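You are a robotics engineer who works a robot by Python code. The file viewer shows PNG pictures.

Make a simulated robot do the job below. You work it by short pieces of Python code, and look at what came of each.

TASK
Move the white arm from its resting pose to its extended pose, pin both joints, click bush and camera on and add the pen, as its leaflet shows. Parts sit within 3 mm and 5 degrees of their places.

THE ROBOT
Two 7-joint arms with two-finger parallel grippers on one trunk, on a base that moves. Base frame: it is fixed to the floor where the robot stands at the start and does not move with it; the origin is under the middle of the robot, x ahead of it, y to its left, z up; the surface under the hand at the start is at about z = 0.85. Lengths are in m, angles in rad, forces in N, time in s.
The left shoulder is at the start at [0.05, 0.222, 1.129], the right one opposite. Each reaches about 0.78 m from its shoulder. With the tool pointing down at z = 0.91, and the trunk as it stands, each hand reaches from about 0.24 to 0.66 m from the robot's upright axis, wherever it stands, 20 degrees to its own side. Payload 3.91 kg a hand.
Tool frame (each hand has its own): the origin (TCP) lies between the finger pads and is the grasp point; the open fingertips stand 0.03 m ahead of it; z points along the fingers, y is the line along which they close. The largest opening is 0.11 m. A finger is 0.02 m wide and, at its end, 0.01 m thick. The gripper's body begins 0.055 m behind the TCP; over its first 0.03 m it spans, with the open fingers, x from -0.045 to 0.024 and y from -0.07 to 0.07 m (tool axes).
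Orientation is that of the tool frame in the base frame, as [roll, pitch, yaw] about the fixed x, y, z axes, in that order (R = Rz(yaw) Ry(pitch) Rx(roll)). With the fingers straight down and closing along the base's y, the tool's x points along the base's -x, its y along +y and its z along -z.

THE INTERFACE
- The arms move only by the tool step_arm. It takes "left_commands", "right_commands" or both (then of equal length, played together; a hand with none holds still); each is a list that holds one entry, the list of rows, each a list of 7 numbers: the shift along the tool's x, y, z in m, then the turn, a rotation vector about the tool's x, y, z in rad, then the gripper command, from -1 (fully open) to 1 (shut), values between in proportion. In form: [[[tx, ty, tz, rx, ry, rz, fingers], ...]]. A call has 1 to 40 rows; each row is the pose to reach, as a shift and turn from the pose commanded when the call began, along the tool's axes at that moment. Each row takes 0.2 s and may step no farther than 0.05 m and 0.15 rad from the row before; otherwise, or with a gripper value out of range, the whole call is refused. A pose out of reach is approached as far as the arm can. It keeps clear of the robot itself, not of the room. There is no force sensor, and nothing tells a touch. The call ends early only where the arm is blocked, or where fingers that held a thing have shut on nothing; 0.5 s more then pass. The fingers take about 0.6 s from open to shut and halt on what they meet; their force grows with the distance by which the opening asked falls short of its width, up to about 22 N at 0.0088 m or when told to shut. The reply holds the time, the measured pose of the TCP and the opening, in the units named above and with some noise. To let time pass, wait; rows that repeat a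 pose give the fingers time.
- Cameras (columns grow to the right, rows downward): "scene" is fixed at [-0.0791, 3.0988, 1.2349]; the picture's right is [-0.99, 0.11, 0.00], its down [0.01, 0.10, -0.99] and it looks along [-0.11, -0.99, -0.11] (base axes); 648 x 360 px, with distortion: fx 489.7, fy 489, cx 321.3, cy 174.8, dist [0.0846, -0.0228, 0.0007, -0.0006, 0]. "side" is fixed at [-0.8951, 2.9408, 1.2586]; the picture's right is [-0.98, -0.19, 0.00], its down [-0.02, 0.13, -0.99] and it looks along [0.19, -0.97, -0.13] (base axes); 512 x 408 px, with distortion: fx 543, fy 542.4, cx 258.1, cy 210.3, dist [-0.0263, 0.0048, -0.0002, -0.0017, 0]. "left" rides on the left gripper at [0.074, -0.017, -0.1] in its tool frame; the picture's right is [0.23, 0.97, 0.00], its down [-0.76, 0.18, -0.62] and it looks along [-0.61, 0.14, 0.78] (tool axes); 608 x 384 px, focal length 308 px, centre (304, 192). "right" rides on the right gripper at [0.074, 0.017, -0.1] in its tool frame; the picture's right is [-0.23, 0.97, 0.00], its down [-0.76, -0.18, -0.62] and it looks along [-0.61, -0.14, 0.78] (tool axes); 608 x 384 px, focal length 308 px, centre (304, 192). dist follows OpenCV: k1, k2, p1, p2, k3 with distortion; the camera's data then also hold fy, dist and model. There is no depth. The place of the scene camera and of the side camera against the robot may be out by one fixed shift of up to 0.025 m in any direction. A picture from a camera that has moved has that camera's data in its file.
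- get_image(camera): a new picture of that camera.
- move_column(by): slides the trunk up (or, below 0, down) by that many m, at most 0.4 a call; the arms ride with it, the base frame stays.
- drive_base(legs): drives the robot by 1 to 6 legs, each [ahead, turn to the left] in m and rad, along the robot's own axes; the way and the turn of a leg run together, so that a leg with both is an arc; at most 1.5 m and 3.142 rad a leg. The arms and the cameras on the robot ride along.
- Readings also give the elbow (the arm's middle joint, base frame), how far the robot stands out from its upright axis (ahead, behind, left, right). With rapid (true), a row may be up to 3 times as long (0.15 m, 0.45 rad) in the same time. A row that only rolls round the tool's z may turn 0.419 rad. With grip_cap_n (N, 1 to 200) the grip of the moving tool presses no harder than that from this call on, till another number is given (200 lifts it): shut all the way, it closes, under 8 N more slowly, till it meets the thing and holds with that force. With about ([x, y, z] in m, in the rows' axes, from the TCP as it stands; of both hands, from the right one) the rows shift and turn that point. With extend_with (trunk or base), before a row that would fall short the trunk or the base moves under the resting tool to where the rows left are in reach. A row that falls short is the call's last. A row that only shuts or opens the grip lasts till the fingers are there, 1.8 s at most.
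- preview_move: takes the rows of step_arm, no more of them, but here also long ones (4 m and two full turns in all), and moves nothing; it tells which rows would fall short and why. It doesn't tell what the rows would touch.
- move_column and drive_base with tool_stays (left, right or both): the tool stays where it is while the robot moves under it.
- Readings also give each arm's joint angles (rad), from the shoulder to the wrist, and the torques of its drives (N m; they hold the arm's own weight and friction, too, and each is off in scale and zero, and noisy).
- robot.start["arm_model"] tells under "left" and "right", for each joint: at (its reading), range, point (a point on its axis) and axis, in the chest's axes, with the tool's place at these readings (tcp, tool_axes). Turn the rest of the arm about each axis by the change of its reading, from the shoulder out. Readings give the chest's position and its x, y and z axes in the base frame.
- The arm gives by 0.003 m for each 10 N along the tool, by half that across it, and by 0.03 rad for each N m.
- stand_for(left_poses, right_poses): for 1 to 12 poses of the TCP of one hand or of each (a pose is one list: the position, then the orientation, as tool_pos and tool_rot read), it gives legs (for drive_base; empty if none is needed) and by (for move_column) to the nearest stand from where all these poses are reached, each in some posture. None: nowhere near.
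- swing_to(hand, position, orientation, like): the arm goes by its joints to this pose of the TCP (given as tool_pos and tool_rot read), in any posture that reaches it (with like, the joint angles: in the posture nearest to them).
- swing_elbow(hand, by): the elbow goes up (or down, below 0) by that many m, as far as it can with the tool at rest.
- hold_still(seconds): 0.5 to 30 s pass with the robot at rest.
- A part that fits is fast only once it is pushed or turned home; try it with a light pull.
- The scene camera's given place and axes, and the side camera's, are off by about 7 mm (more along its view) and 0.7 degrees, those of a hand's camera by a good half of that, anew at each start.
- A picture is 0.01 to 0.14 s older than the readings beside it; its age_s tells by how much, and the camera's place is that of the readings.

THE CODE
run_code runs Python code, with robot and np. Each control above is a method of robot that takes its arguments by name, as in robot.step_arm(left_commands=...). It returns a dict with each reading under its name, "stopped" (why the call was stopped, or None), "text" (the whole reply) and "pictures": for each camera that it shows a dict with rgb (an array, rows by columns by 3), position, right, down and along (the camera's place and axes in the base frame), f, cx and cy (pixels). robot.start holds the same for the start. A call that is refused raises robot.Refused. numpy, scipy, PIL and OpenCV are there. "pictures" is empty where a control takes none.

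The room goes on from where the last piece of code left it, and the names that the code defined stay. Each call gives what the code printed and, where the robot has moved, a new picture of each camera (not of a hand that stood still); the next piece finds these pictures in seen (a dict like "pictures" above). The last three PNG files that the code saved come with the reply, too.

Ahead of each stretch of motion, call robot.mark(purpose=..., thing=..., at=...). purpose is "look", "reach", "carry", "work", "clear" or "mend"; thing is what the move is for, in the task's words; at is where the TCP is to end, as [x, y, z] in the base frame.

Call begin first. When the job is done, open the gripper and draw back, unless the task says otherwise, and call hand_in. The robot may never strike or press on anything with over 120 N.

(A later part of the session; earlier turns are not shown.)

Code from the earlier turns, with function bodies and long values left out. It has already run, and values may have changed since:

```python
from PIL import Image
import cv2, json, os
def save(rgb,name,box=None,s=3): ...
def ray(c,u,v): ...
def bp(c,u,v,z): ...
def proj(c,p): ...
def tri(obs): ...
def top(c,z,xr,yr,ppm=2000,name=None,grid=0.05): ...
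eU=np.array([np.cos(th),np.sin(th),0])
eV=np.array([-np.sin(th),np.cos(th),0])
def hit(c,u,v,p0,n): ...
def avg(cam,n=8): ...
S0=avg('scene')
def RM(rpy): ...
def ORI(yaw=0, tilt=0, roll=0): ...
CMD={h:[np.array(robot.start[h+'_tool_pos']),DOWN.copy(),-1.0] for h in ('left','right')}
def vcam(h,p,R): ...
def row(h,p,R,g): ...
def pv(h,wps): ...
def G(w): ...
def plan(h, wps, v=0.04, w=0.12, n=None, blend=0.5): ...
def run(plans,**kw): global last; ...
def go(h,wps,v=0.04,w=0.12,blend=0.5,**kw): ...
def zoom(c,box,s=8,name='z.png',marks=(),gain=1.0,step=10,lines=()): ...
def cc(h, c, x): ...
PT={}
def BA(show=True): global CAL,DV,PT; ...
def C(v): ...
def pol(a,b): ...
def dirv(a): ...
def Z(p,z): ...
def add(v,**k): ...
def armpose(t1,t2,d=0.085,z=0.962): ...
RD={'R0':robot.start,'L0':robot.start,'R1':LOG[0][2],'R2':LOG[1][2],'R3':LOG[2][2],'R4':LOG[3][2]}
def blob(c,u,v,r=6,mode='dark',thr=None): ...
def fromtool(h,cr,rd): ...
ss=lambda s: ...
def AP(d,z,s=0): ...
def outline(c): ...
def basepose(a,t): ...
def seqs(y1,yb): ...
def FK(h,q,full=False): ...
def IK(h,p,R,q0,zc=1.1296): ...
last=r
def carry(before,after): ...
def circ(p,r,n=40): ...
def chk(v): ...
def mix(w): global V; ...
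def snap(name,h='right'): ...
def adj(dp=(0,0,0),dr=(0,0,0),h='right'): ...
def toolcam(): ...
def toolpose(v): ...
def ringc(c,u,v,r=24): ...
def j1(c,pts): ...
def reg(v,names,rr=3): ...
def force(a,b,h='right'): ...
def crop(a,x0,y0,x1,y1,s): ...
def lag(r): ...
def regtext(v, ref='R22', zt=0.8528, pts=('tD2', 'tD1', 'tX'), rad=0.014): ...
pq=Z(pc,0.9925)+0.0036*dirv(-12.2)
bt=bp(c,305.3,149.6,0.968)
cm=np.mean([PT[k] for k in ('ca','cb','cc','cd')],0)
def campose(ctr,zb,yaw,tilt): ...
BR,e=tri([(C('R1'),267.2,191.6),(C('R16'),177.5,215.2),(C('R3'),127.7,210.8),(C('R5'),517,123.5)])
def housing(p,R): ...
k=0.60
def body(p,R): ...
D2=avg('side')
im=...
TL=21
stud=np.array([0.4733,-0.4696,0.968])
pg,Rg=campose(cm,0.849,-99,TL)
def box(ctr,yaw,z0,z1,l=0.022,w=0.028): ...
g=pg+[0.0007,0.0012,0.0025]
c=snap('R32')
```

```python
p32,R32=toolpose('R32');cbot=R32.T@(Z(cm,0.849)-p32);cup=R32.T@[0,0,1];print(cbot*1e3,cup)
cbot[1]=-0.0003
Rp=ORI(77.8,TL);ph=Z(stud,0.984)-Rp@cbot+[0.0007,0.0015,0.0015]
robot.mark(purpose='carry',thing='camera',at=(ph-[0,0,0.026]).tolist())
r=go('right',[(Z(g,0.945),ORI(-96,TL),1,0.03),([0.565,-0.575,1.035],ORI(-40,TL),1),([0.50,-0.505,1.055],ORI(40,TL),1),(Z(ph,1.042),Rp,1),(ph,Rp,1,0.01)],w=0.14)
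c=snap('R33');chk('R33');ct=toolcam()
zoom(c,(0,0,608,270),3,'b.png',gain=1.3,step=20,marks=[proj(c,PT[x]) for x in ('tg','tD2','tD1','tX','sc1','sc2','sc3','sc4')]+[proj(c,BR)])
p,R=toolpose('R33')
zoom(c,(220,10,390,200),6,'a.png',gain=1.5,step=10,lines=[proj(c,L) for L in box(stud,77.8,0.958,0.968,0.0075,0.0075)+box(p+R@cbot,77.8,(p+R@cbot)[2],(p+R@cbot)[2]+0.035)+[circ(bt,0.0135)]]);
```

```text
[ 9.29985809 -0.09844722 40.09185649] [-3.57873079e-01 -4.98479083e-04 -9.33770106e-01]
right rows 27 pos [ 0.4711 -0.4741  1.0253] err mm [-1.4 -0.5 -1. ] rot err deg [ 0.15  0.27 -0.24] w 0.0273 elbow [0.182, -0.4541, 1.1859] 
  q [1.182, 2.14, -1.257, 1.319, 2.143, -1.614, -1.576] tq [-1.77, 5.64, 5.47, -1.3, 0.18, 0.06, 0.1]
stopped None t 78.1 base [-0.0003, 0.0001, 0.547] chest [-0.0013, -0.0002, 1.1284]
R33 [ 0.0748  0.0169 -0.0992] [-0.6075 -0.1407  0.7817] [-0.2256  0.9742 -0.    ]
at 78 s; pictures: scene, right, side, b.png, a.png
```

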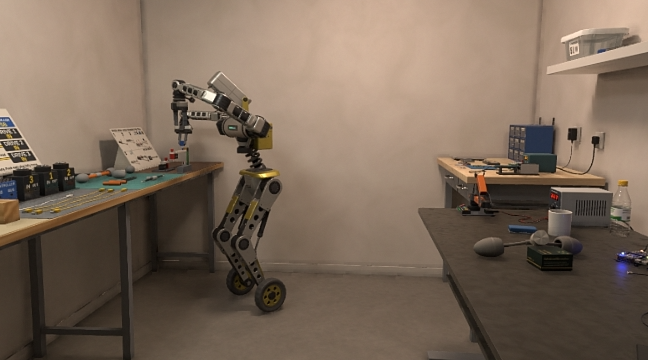

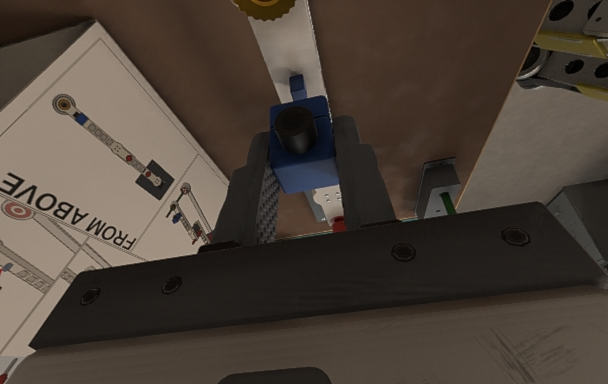

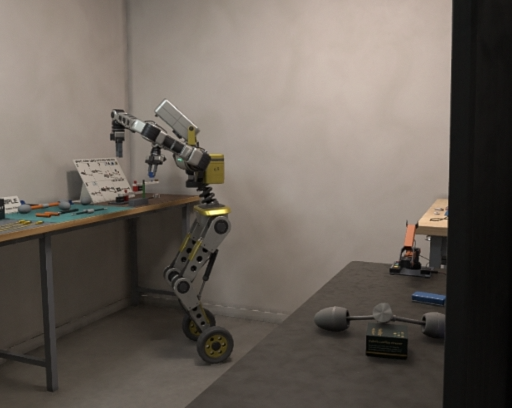

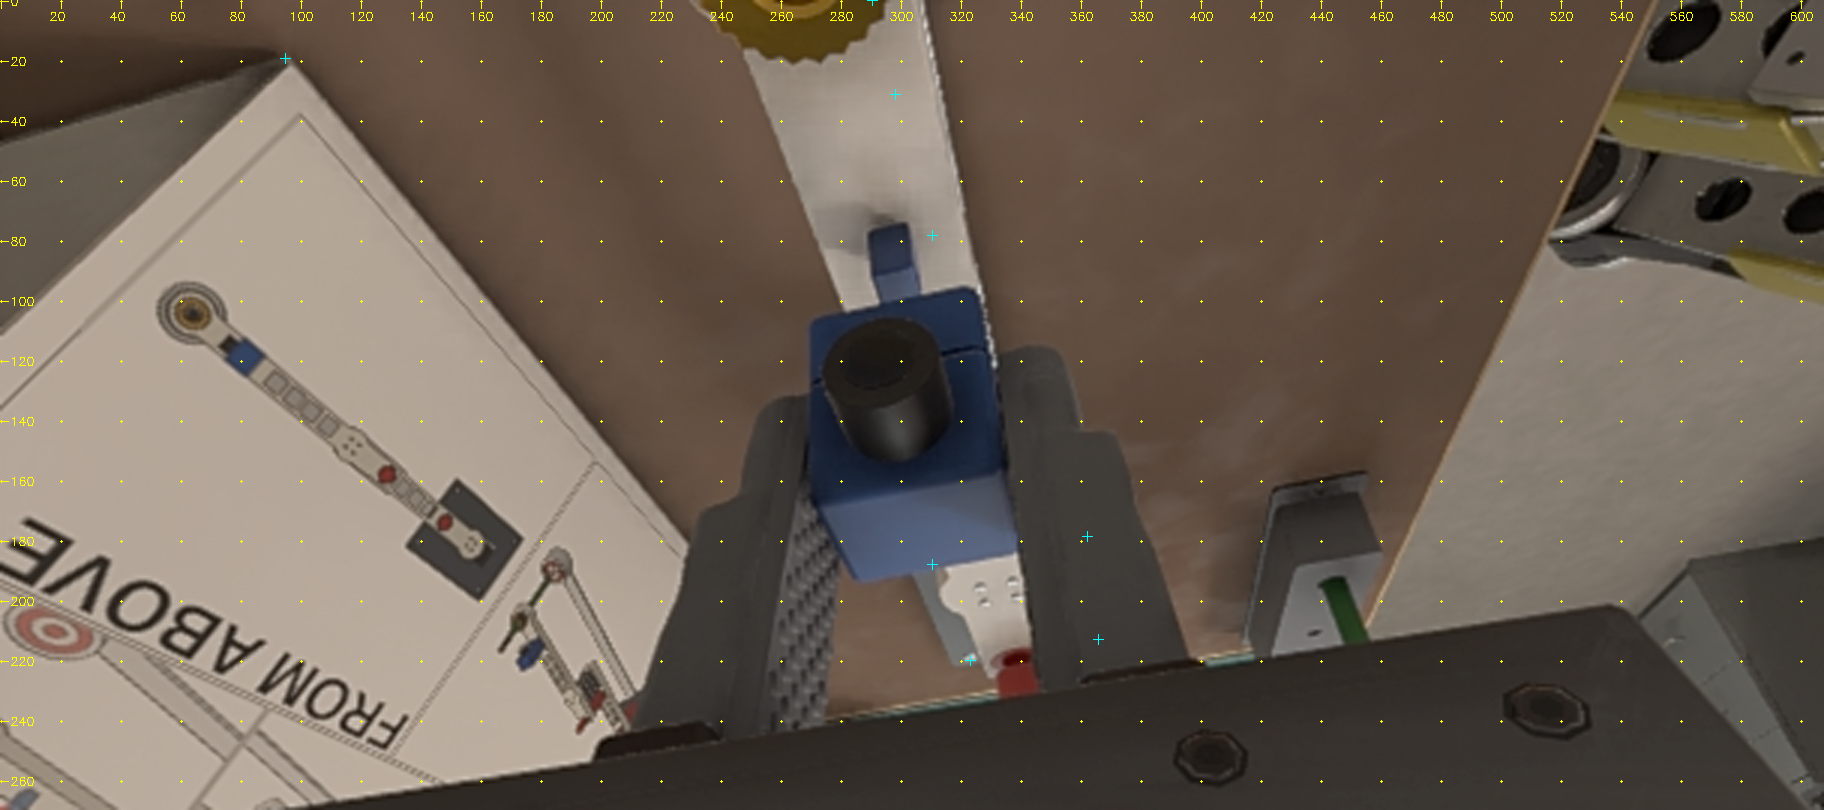

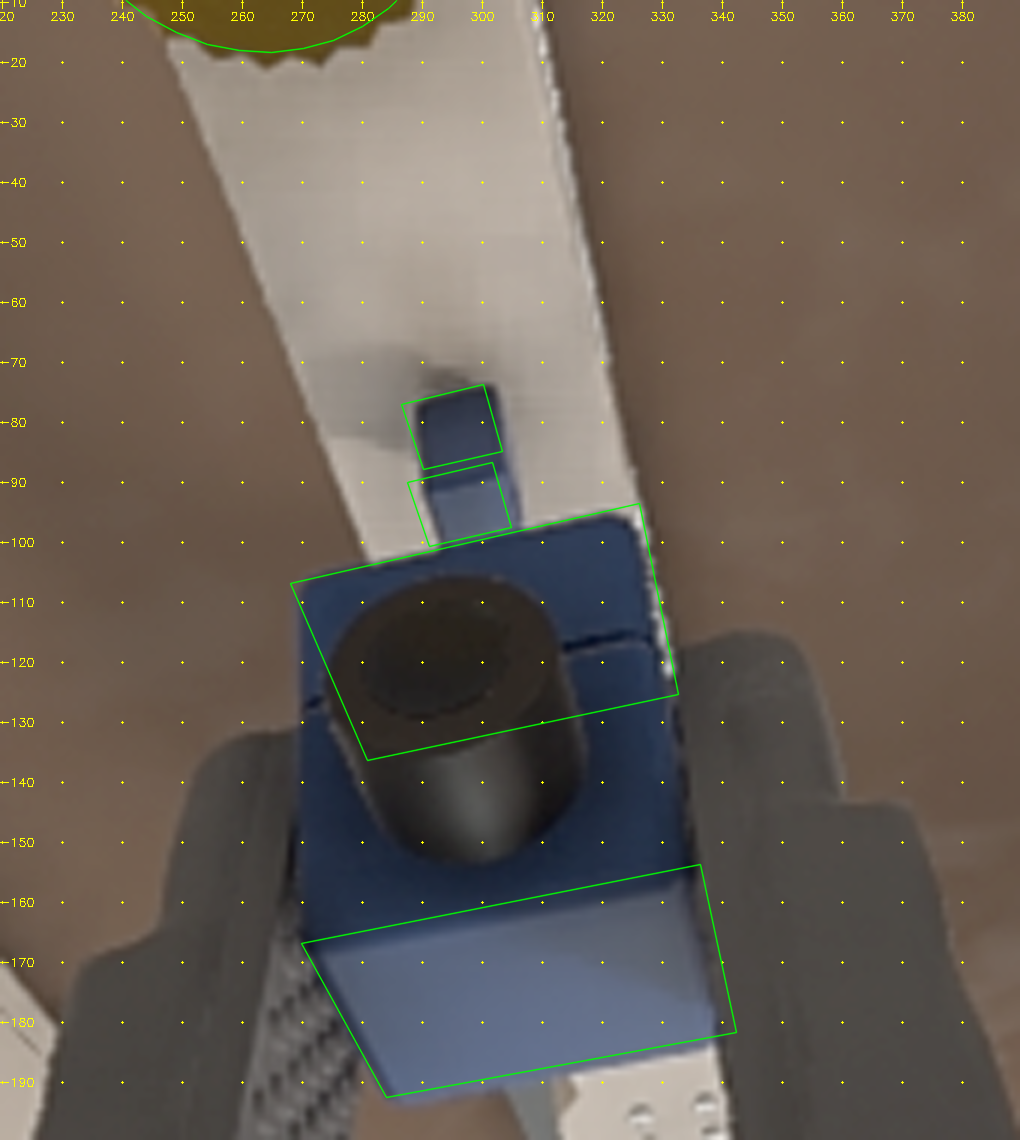

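```python
fw=dirv(77.8);lf=dirv(167.8)
sn=bp(c,296.5,89.0,0.968)+0.00375*fw;sb=bp(c,295.3,75.3,0.958)+0.00375*fw
cb_=p+R@cbot
for s_ in (stud,sn,sb): print(((s_-cb_)@fw*1e3).round(1),((s_-cb_)@lf*1e3).round(1),((s_-cb_)[2]*1e3).round(1))
e=[bp(c,u,v,0.958) for u,v in ((247.7,17),(281.3,103),(305.5,8),(324,92))];print(pol(e[0],e[1]),pol(e[2],e[3]),[((x-cb_)@lf*1e3).round(1) for x in e], 'part tilt',np.degrees(R@cup).round(2),'hand yaw',np.degrees(np.arctan2(R[1,1],R[0,1]))-90)
d=((sn+sb)/2-cb_)
pc=CMD['right'][0]+(d@lf)*lf+0.5*(d@fw+(stud-cb_)@fw)*fw
z0=CMD['right'][0][2]+(0.968-cb_[2]);print(z0)
r=run({'right':[(Z(pc,z0+dz),Rp,1) for dz in (0.011,0.005,0.0015)]})
c=snap('R34');chk('R34');p,R=toolpose('R34');print((p+R@cbot-stud)@fw*1e3,(p+R@cbot-stud)@lf*1e3,(p+R@cbot-stud)[2]*1e3)
def show(v):
    c=C(v);p,R=toolpose(v);b_=p+R@cbot
    zoom(c,(220,0,390,200),6,'a.png',gain=1.5,step=10,lines=[proj(c,L) for L in box(b_,77.8,b_[2],b_[2]+0.035)+[circ(bt,0.0137)]+[np.array([Z(stud,0.958)+s*lf+t*fw for t in (-0.04,0)]) for s in (-.013,.013)]]);
show('R34')
```

```text
-0.6 -1.6 -16.2
0.2 -0.7 -16.2
-0.3 -0.5 -26.2
(np.float64(0.0519), np.float64(78.25)) (np.float64(0.0482), np.float64(78.25)) [np.float64(-13.3), np.float64(-12.9), np.float64(12.1), np.float64(12.5)] part tilt [ 0.3  -0.22 57.29] hand yaw 77.59715767944286
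1.0100331491143746
right rows 3 pos [ 0.4715 -0.4751  1.0096] err mm [-1.5 -1.1 -1.9] rot err deg [ 0.15  0.27 -0.3 ] w 0.0273 elbow [0.1825, -0.455, 1.1862] 
  q [1.201, 2.135, -1.311, 1.323, 2.142, -1.576, -1.59] tq [-1.81, 5.24, 5.37, -1.02, 0.17, 0.03, 0.01]
stopped None t 79.0 base [-0.0003, 0.0001, 0.547] chest [-0.0013, -0.0002, 1.1284]
R34 [ 0.0751  0.0153 -0.1003] [-0.6087 -0.1409  0.7807] [-2.256e-01  9.743e-01 -1.000e-04]
-0.5530866758330097 0.2923405613737696 0.9551020984811531
at 79 s; pictures: scene, right, side, a.png
```

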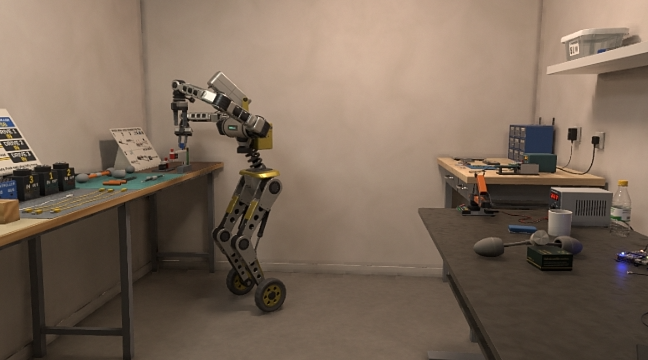

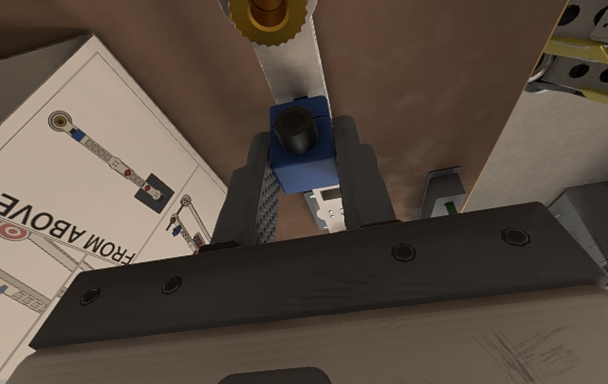

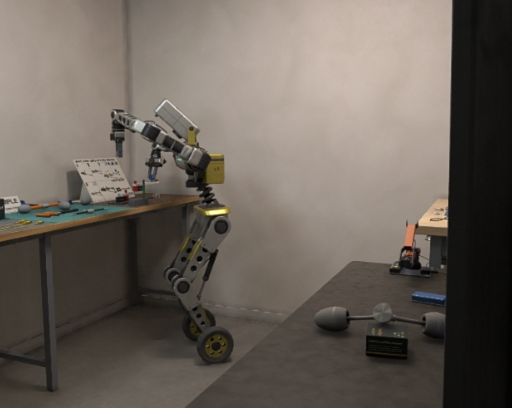

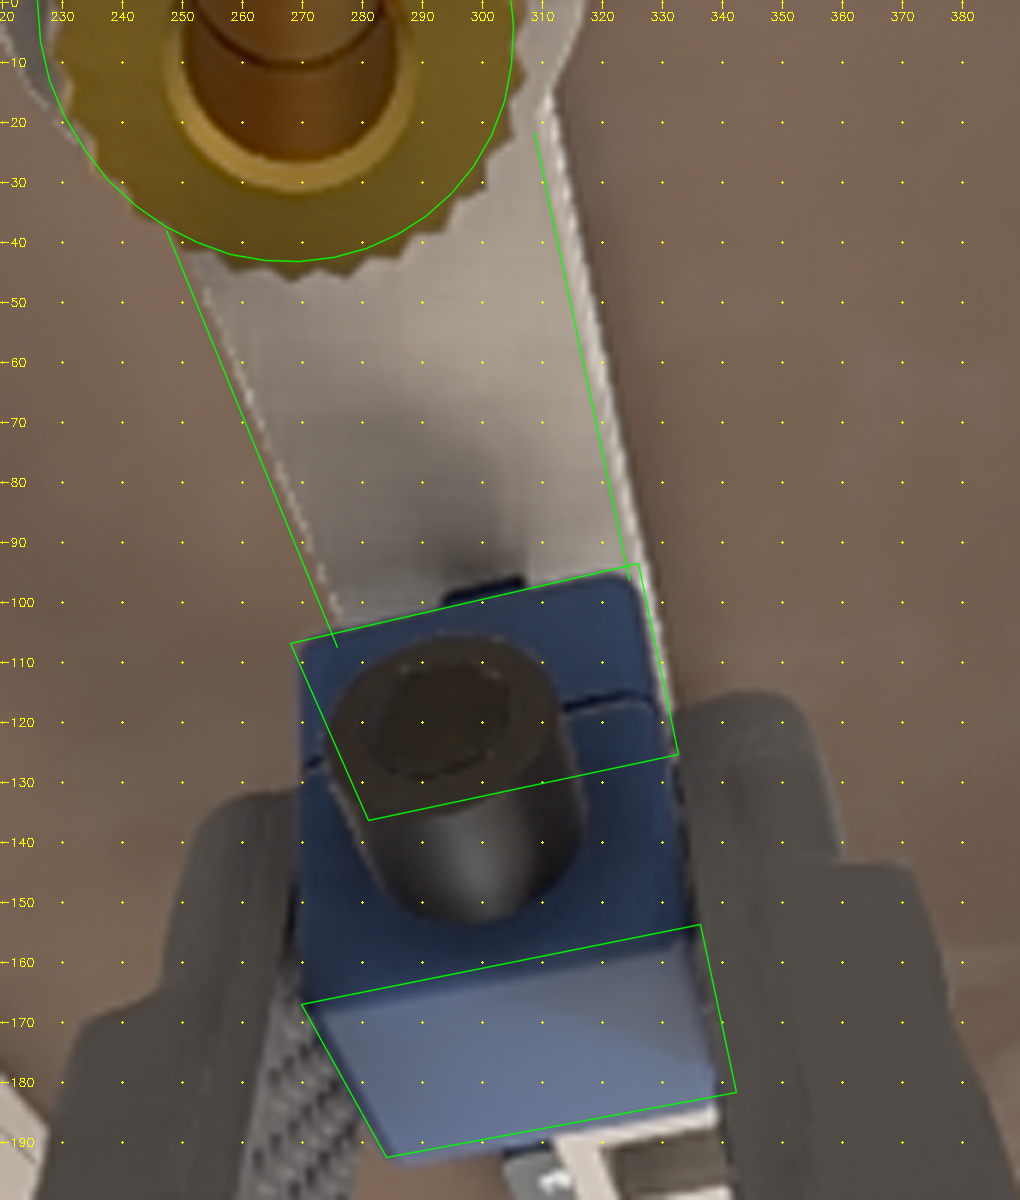

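```python
cb_=p+R@cbot;sb=bp(c,300.3,97.2,0.958)+0.00375*fw;d=sb-cb_;print((d@fw*1e3).round(2),(d@lf*1e3).round(2))
pc=CMD['right'][0]+(d@lf)*lf+0.5*(d@fw+(stud-cb_)@fw)*fw
Rp=ORI(78.2,TL)
robot.mark(purpose='work',thing='camera',at=Z(pc,z0-0.01).tolist())
r=run({'right':[(Z(pc,z0+dz),Rp,1) for dz in (0.0012,-0.001,-0.0032)]});print(force(RD['R34'],r))
c=snap('R35');chk('R35');show('R35')
```

```text
1.37 0.66
right rows 3 pos [ 0.4738 -0.4752  1.0054] err mm [ 1.2 -2.3 -1.4] rot err deg [ 0.09  0.29 -0.13] w 0.0273 elbow [0.1822, -0.4549, 1.1847] 
  q [1.208, 2.133, -1.328, 1.328, 2.142, -1.566, -1.6] tq [-1.75, 4.43, 5.56, -1.6, 0.22, -0.03, 0.03]
stopped None t 79.8 base [-0.0003, 0.0001, 0.547] chest [-0.0014, -0.0002, 1.1284]
[-0.1 -0.1  0.8]
R35 [ 0.0754  0.018  -0.0999] [-0.6089 -0.1431  0.7803] [-2.280e-01  9.736e-01  5.000e-04]
at 80 s; pictures: scene, right, side, a.png
```

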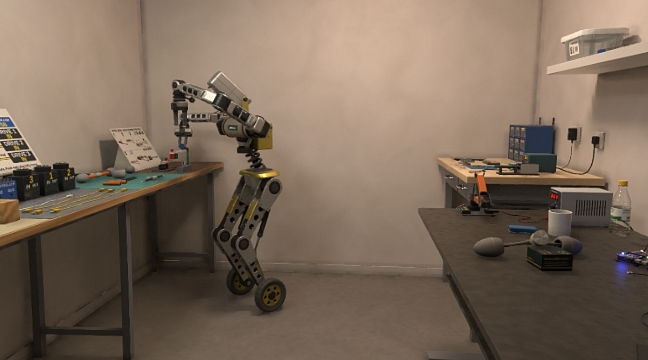

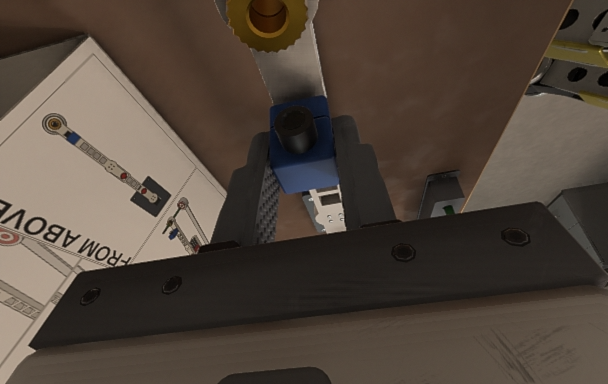

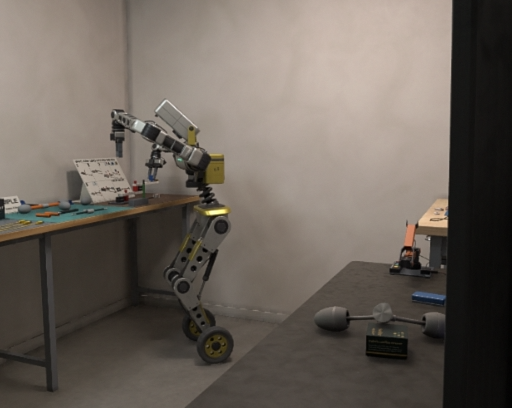

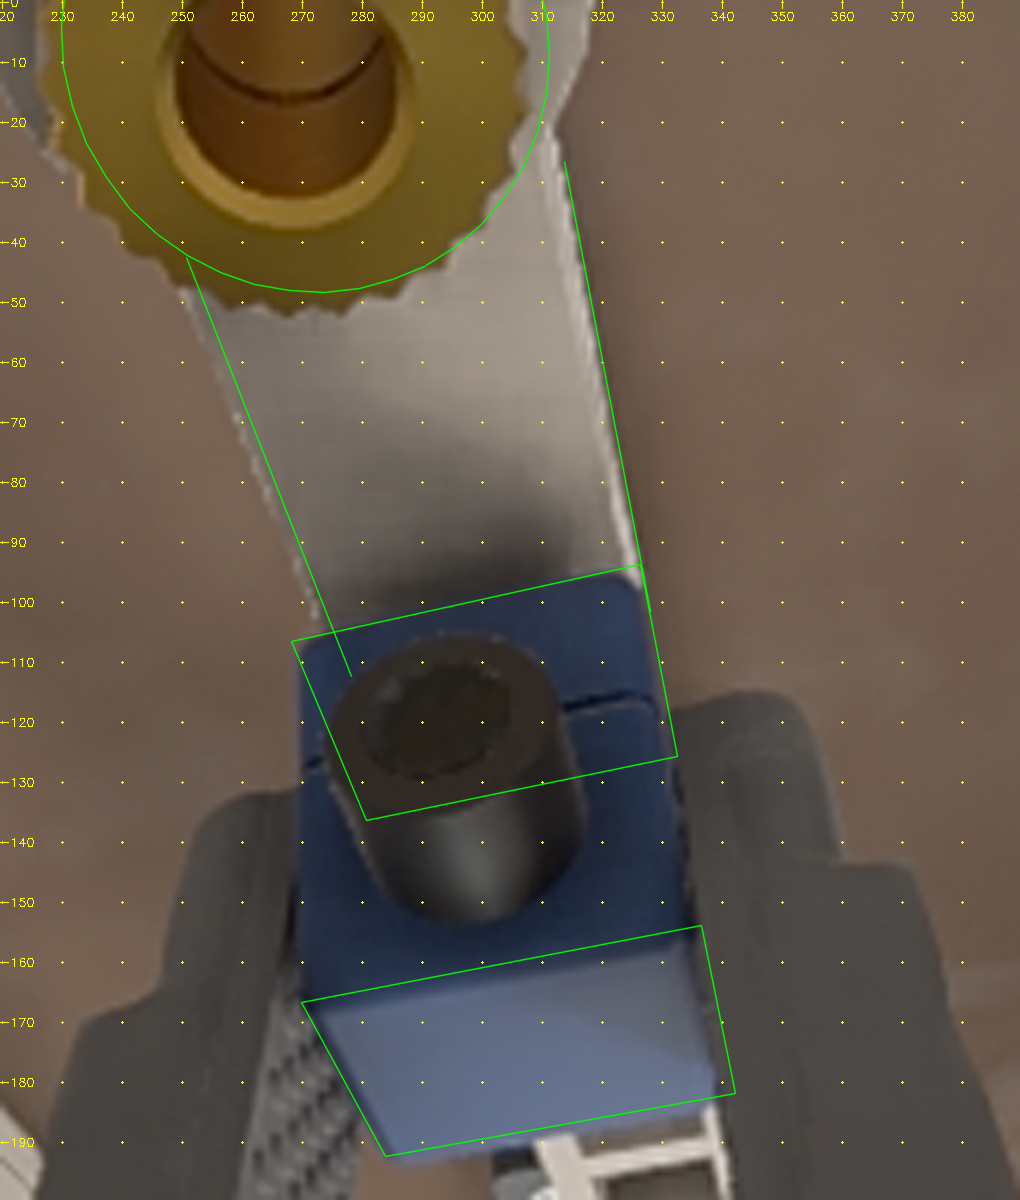

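```python
r=run({'right':[(Z(pc,z0+dz),Rp,1) for dz in (-0.006,-0.009,-0.0115)]});F=force(RD['R35'],r);print(F)
if F[2]>-10:
    r=run({'right':[(Z(pc,z0+dz),Rp,1) for dz in (-0.015,-0.018)]});print(force(RD['R35'],r))
c=snap('R36');chk('R36');show('R36');p,R=toolpose('R36');print(p+R@cbot)
```

```text
right rows 3 pos [ 0.4716 -0.4739  0.9986] err mm [-1.  -1.   0.1] rot err deg [-0.18  0.12 -0.15] w 0.0273 elbow [0.1815, -0.4554, 1.1843] 
  q [1.215, 2.136, -1.351, 1.34, 2.136, -1.543, -1.604] tq [-2.29, 4.86, 4.92, -1.83, 0.24, -0.2, 0.03]
stopped None t 80.8 base [-0.0003, 0.0001, 0.547] chest [-0.0014, 0.0, 1.1284]
[-1.   0.2 -0.7]
right rows 2 pos [ 0.4705 -0.4737  0.9977] err mm [-2.1 -0.8  5.7] rot err deg [-0.2   0.01 -0.2 ] w 0.0273 elbow [0.1815, -0.4554, 1.1843] 
  q [1.216, 2.135, -1.356, 1.339, 2.138, -1.539, -1.606] tq [-3.33, 2.57, 0.32, -0.64, -0.61, 0.14, 0.01]
stopped None t 81.4 base [-0.0003, 0.0001, 0.547] chest [-0.0009, 0.0009, 1.1291]
[  0.7   0.8 -16.4]
R36 [ 0.0753  0.0173 -0.101 ] [-0.6074 -0.1405  0.782 ] [-0.2275  0.9738 -0.0018]
[ 0.47117466 -0.46896328  0.95721316]
at 81 s; pictures: scene, right, side, a.png
```

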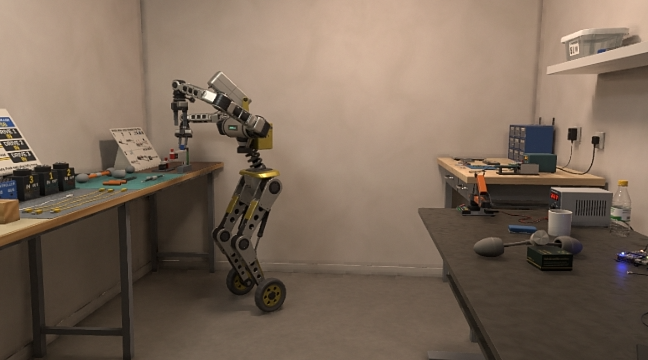

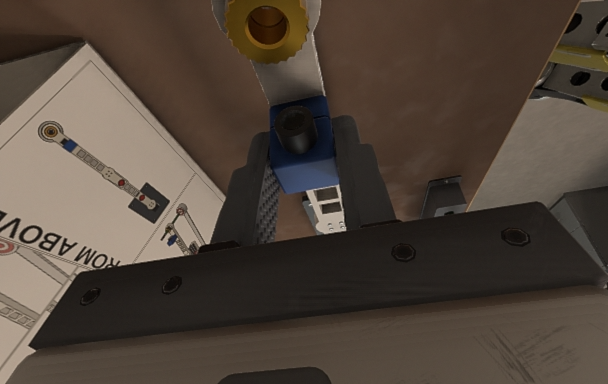

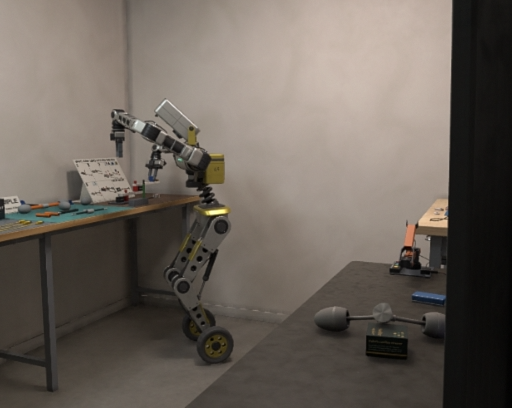

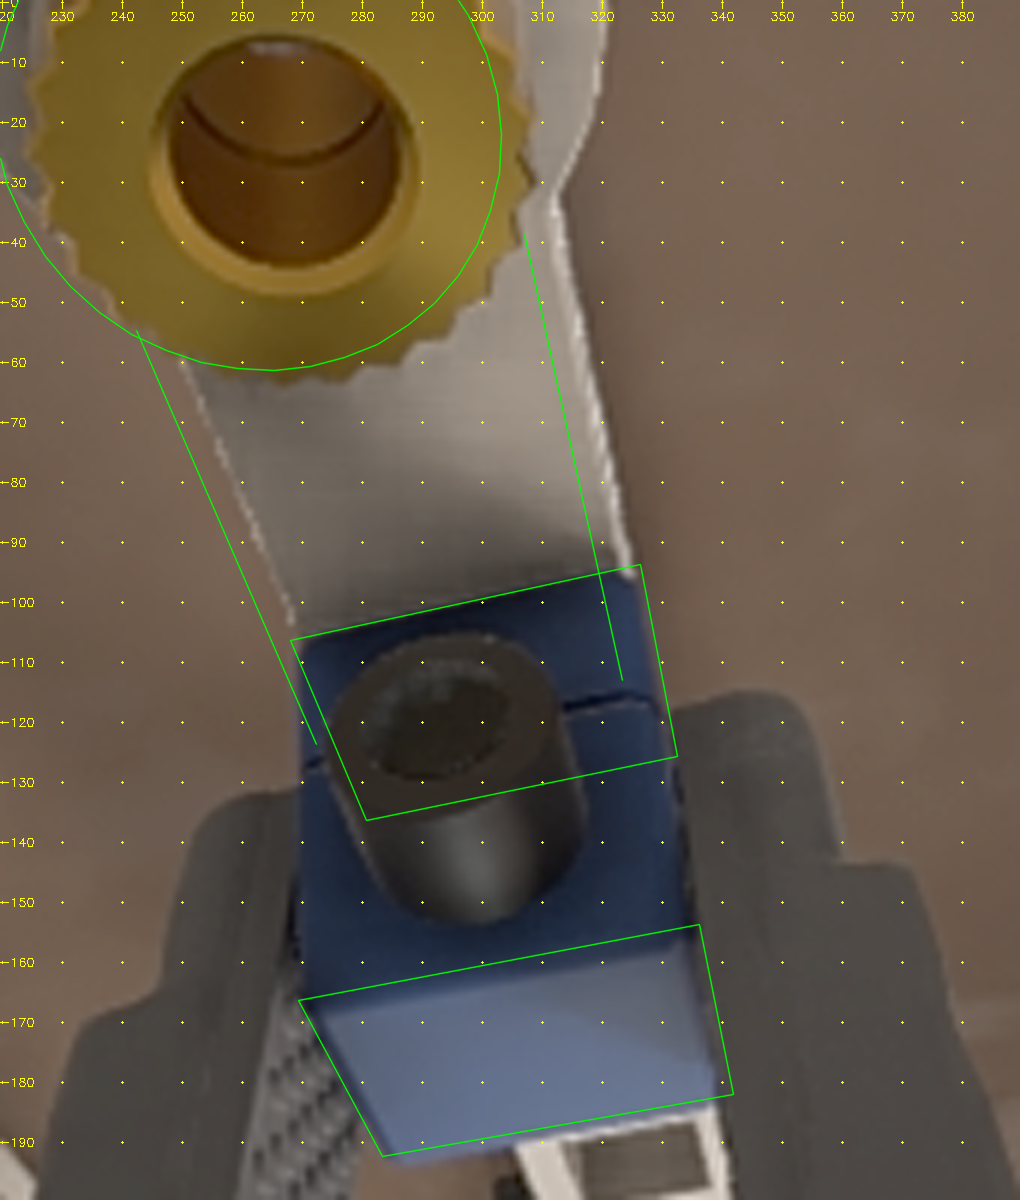

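```python
r=run({'right':[(Z(pc,z0+dz),Rp,1) for dz in (-0.013,-0.010,-0.0088)]});print(force(RD['R35'],r))
c=snap('R37');chk('R37');show('R37');p,R=toolpose('R37');print(p+R@cbot)
def shift(a,b,box):
    x0,y0,x1,y1=box;return np.round(cv2.phaseCorrelate(C(a)['rgb'][y0:y1,x0:x1,1].astype(float),C(b)['rgb'][y0:y1,x0:x1,1].astype(float),cv2.createHanningWindow((x1-x0,y1-y0),cv2.CV_64F))[0],2)
print('bush shift px',shift('R36','R37',(220,0,330,80)),'leaflet',shift('R36','R37',(20,100,170,220)))
```

```text
right rows 3 pos [ 0.4722 -0.4742  0.9989] err mm [-0.4 -1.3 -2.3] rot err deg [-0.18  0.12 -0.04] w 0.0273 elbow [0.1818, -0.4559, 1.1819] 
  q [1.215, 2.135, -1.349, 1.342, 2.135, -1.545, -1.602] tq [-2.07, 5.63, 7.18, -1.66, 0.34, -0.01, 0.2]
stopped None t 82.2 base [-0.0003, 0.0001, 0.547] chest [0.0005, 0.0001, 1.1287]
[-0.1 -0.8  4.7]
R37 [ 0.0749  0.0167 -0.1002] [-0.607  -0.1434  0.7816] [-2.290e-01  9.734e-01  9.000e-04]
[ 0.47323172 -0.46929126  0.95816336]
bush shift px [ 0.15 -0.01] leaflet [ 0.17 -0.05]
at 82 s; pictures: scene, side, a.png
```

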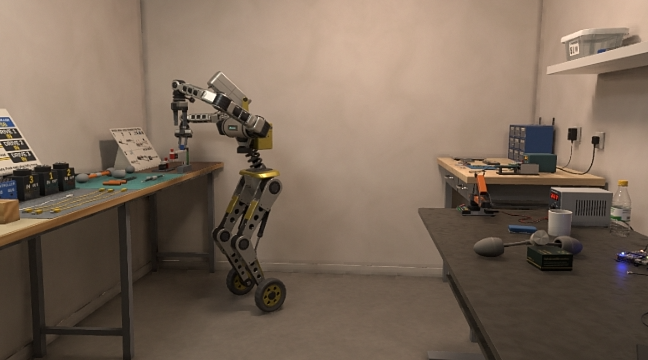

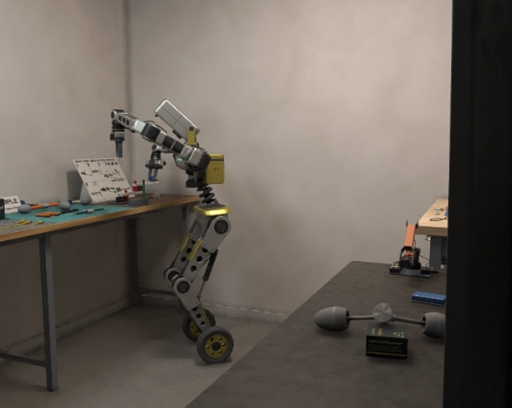

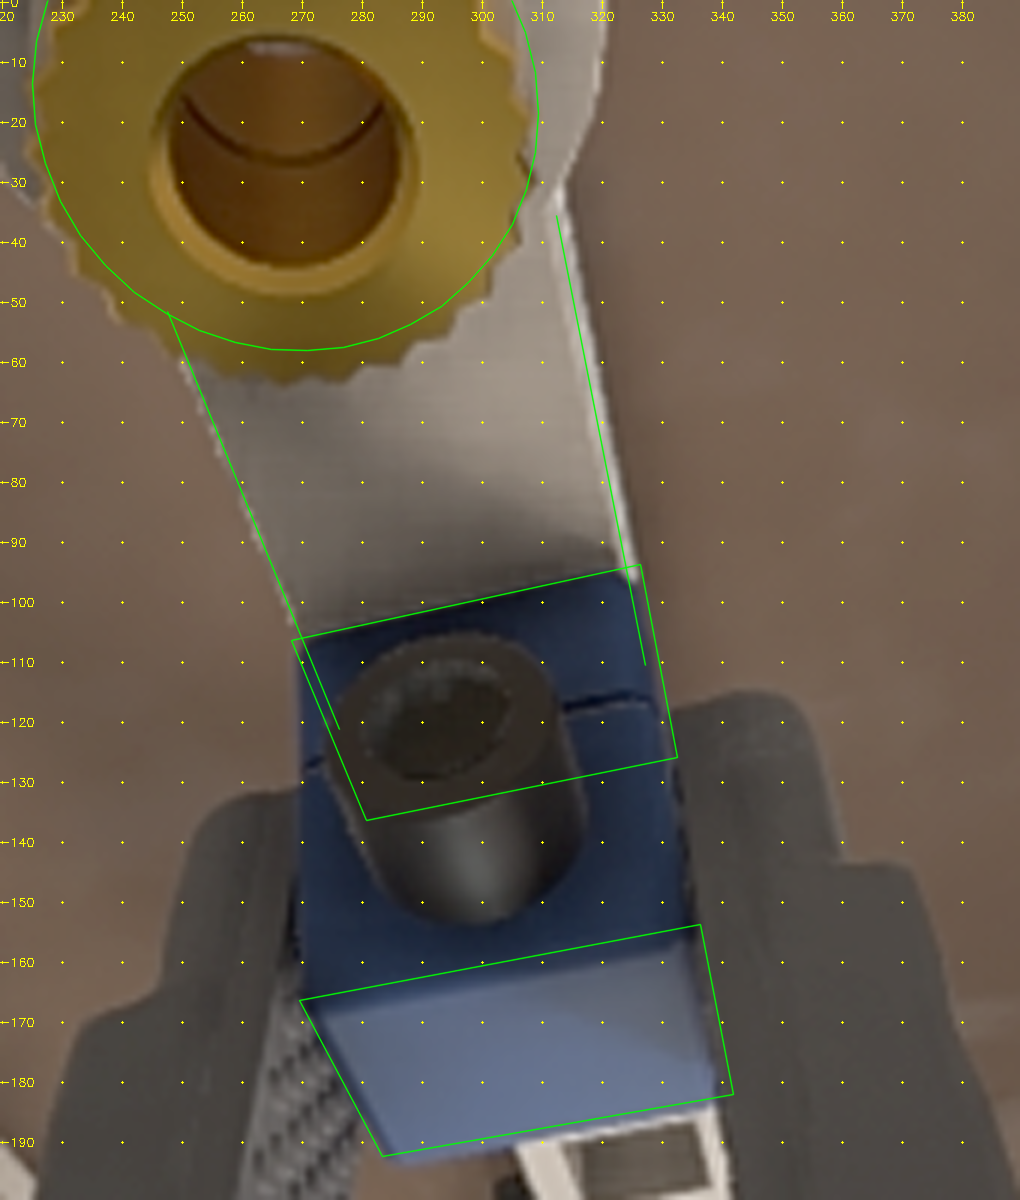

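```python
pt=PT['pentop'];phole=PT['penh'];print(pt,phole)
Rn=ORI(54);pr=Z(pc,z0-0.0108)
gpen=Z(0.5*(pt+phole),0.997)
wps=[(Z(pr,1.045)-0.006*fw,Rp,G(0.046)),([0.43,-0.29,1.075],ORI(64,8),G(0.04)),(Z(gpen,1.065),Rn,G(0.034)),(Z(gpen,1.04),Rn,G(0.034),0.02)]
r=pv('right',wps+[(gpen,Rn,0),(Z(gpen,1.06),Rn,0),([0.41,-0.35,1.11],Rn,0),(Z(bt,1.135),Rn,0),(Z(bt,1.07),Rn,0),(Z(bt,1.005),Rn,0)])
if 'every row' in r['text']:
    robot.mark(purpose='clear',thing='camera',at=wps[0][0].tolist())
    r=run({'right':[(pr,Rp,1),(pr,Rp,G(0.046))]})
    c=snap('R38');show('R38')
    robot.mark(purpose='reach',thing='pen',at=gpen.tolist())
    r=go('right',wps)
    c=snap('R39');chk('R39')
    zoom(c,(0,0,480,270),4,'b.png',gain=1.5,step=20,lines=[proj(c,circ(pt,0.006)),proj(c,circ(phole,0.0065))],marks=[proj(c,PT[x]) for x in ('rs','sc1','sc2','sc3','J1','rd')])
```

```text
[ 0.38885192 -0.12968489  0.99549102] [ 0.39193533 -0.13211518  0.88622038]
every row is in reach
right rows 2 pos [ 0.4715 -0.4759  0.9984] err mm [-1.1 -3.  -0.8] rot err deg [ 0.31 -0.03 -0.12] w 0.0465 elbow [0.1818, -0.4559, 1.1819] 
  q [1.22, 2.136, -1.354, 1.337, 2.142, -1.546, -1.609] tq [-1.74, 4.15, 5.31, -1.75, 0.25, -0.15, 0.04]
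stopped None t 82.9 base [-0.0003, 0.0001, 0.547] chest [0.0004, 0.0002, 1.129]
right rows 13 pos [ 0.3905 -0.1314  1.0399] err mm [ 0.1 -0.5 -0.1] rot err deg [ 0.38  0.33 -0.34] w 0.0336 elbow [0.2759, -0.3901, 1.2868] 
  q [0.253, 2.126, -0.056, 2.381, 2.115, -1.335, 0.267] tq [3.17, 6.13, 3.47, -2.63, -0.18, -0.11, 0.0]
stopped None t 85.9 base [-0.0003, 0.0001, 0.547] chest [-0.0004, 0.0011, 1.1292]
R39 [ 0.0751  0.0163 -0.0995] [-0.608  -0.1429  0.781 ] [-0.2258  0.9742  0.0027]
at 86 s; pictures: scene, right, side, a.png, b.png
```

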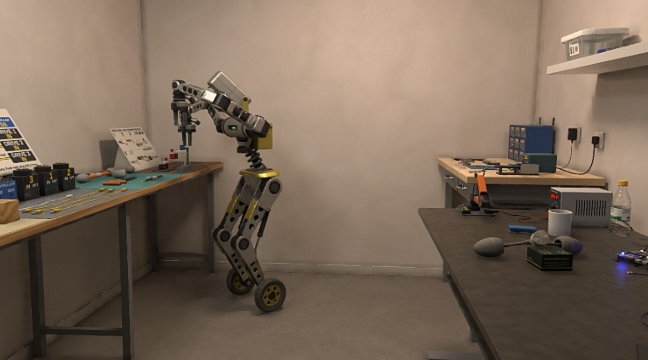

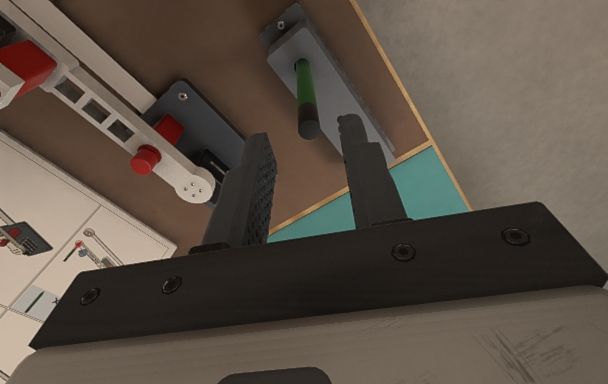

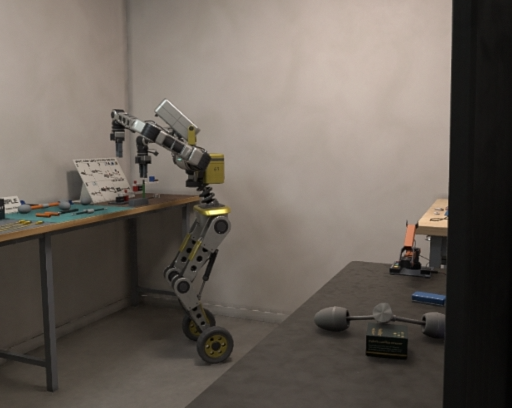

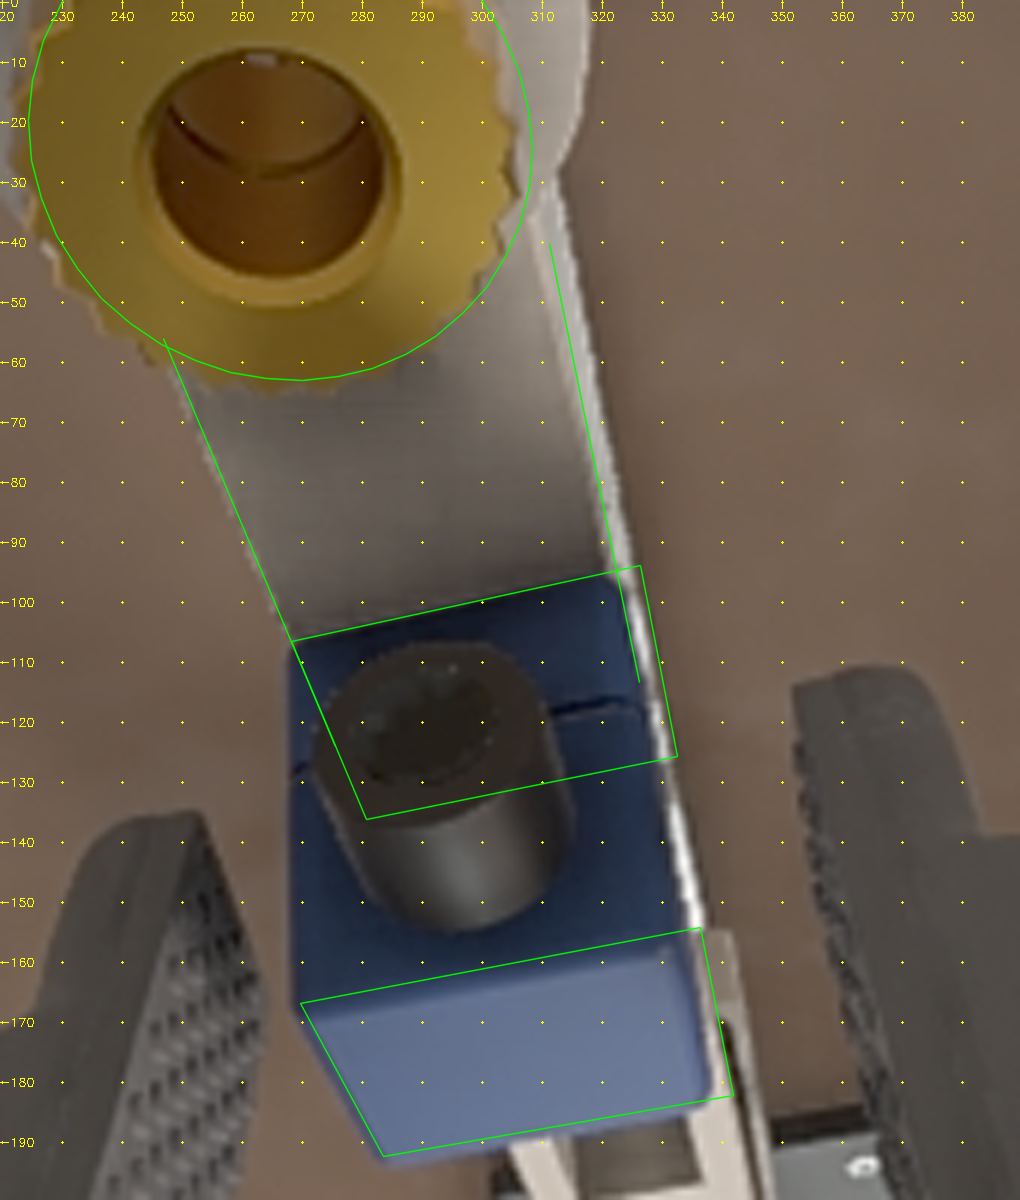

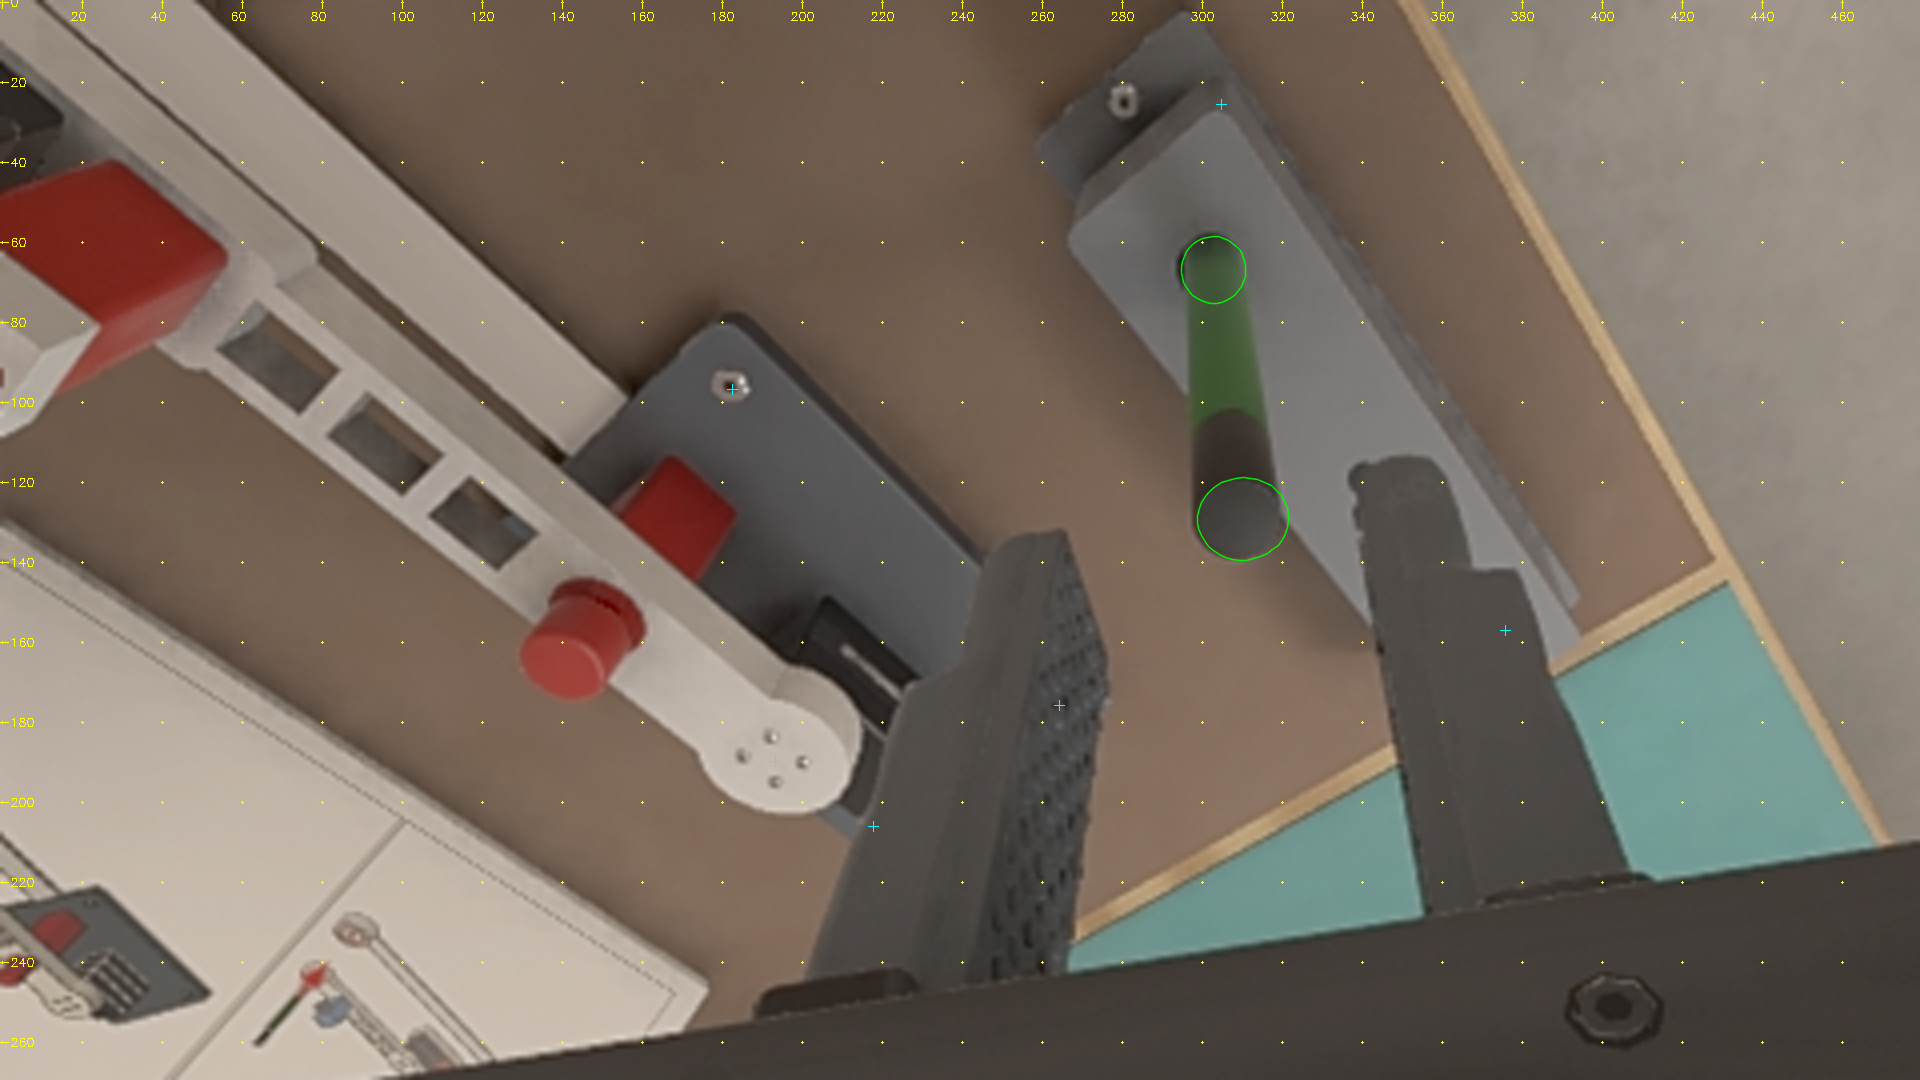

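```python
add('R39',sc2=blob(c,182,95.7,2),J1=j1(c,[(192.3,183.5),(185,188.5),(200.3,190),(193.2,194.8)]),penh=(302.2,66.4),pentop=(308.8,129.5))
g=np.array([0.3922,-0.1314,0.998])
r=run({'right':plan('right',[(g,Rn,G(0.026))],v=0.018)+[(g,Rn,1.0)]})
c=snap('R40');chk('R40');ct=toolcam()
zoom(c,(230,20,390,210),6,'a.png',gain=1.8,step=10,lines=[proj(c,circ(phole,0.0065)),proj(ct,circ([0,0,0.002],0.006))],marks=[proj(ct,[0,0,z]) for z in (0.03,0.07,0.11,0.14)]);
```

```text
right rows 5 pos [ 0.3931 -0.1329  0.9982] err mm [ 0.9 -1.5  0.2] rot err deg [ 0.38  0.33 -0.34] w 0.0113 elbow [0.2925, -0.3898, 1.2744] 
  q [0.173, 2.082, -0.133, 2.423, 1.969, -1.234, 0.316] tq [2.86, 6.87, 3.97, -2.53, -0.04, -0.09, 0.09]
stopped None t 87.7 base [-0.0003, 0.0001, 0.547] chest [-0.0004, 0.0011, 1.1292]
R40 [ 0.0736  0.0191 -0.0993] [-0.6073 -0.1433  0.7814] [-0.2279  0.9737  0.0013]
at 88 s; pictures: scene, right, side, a.png
```

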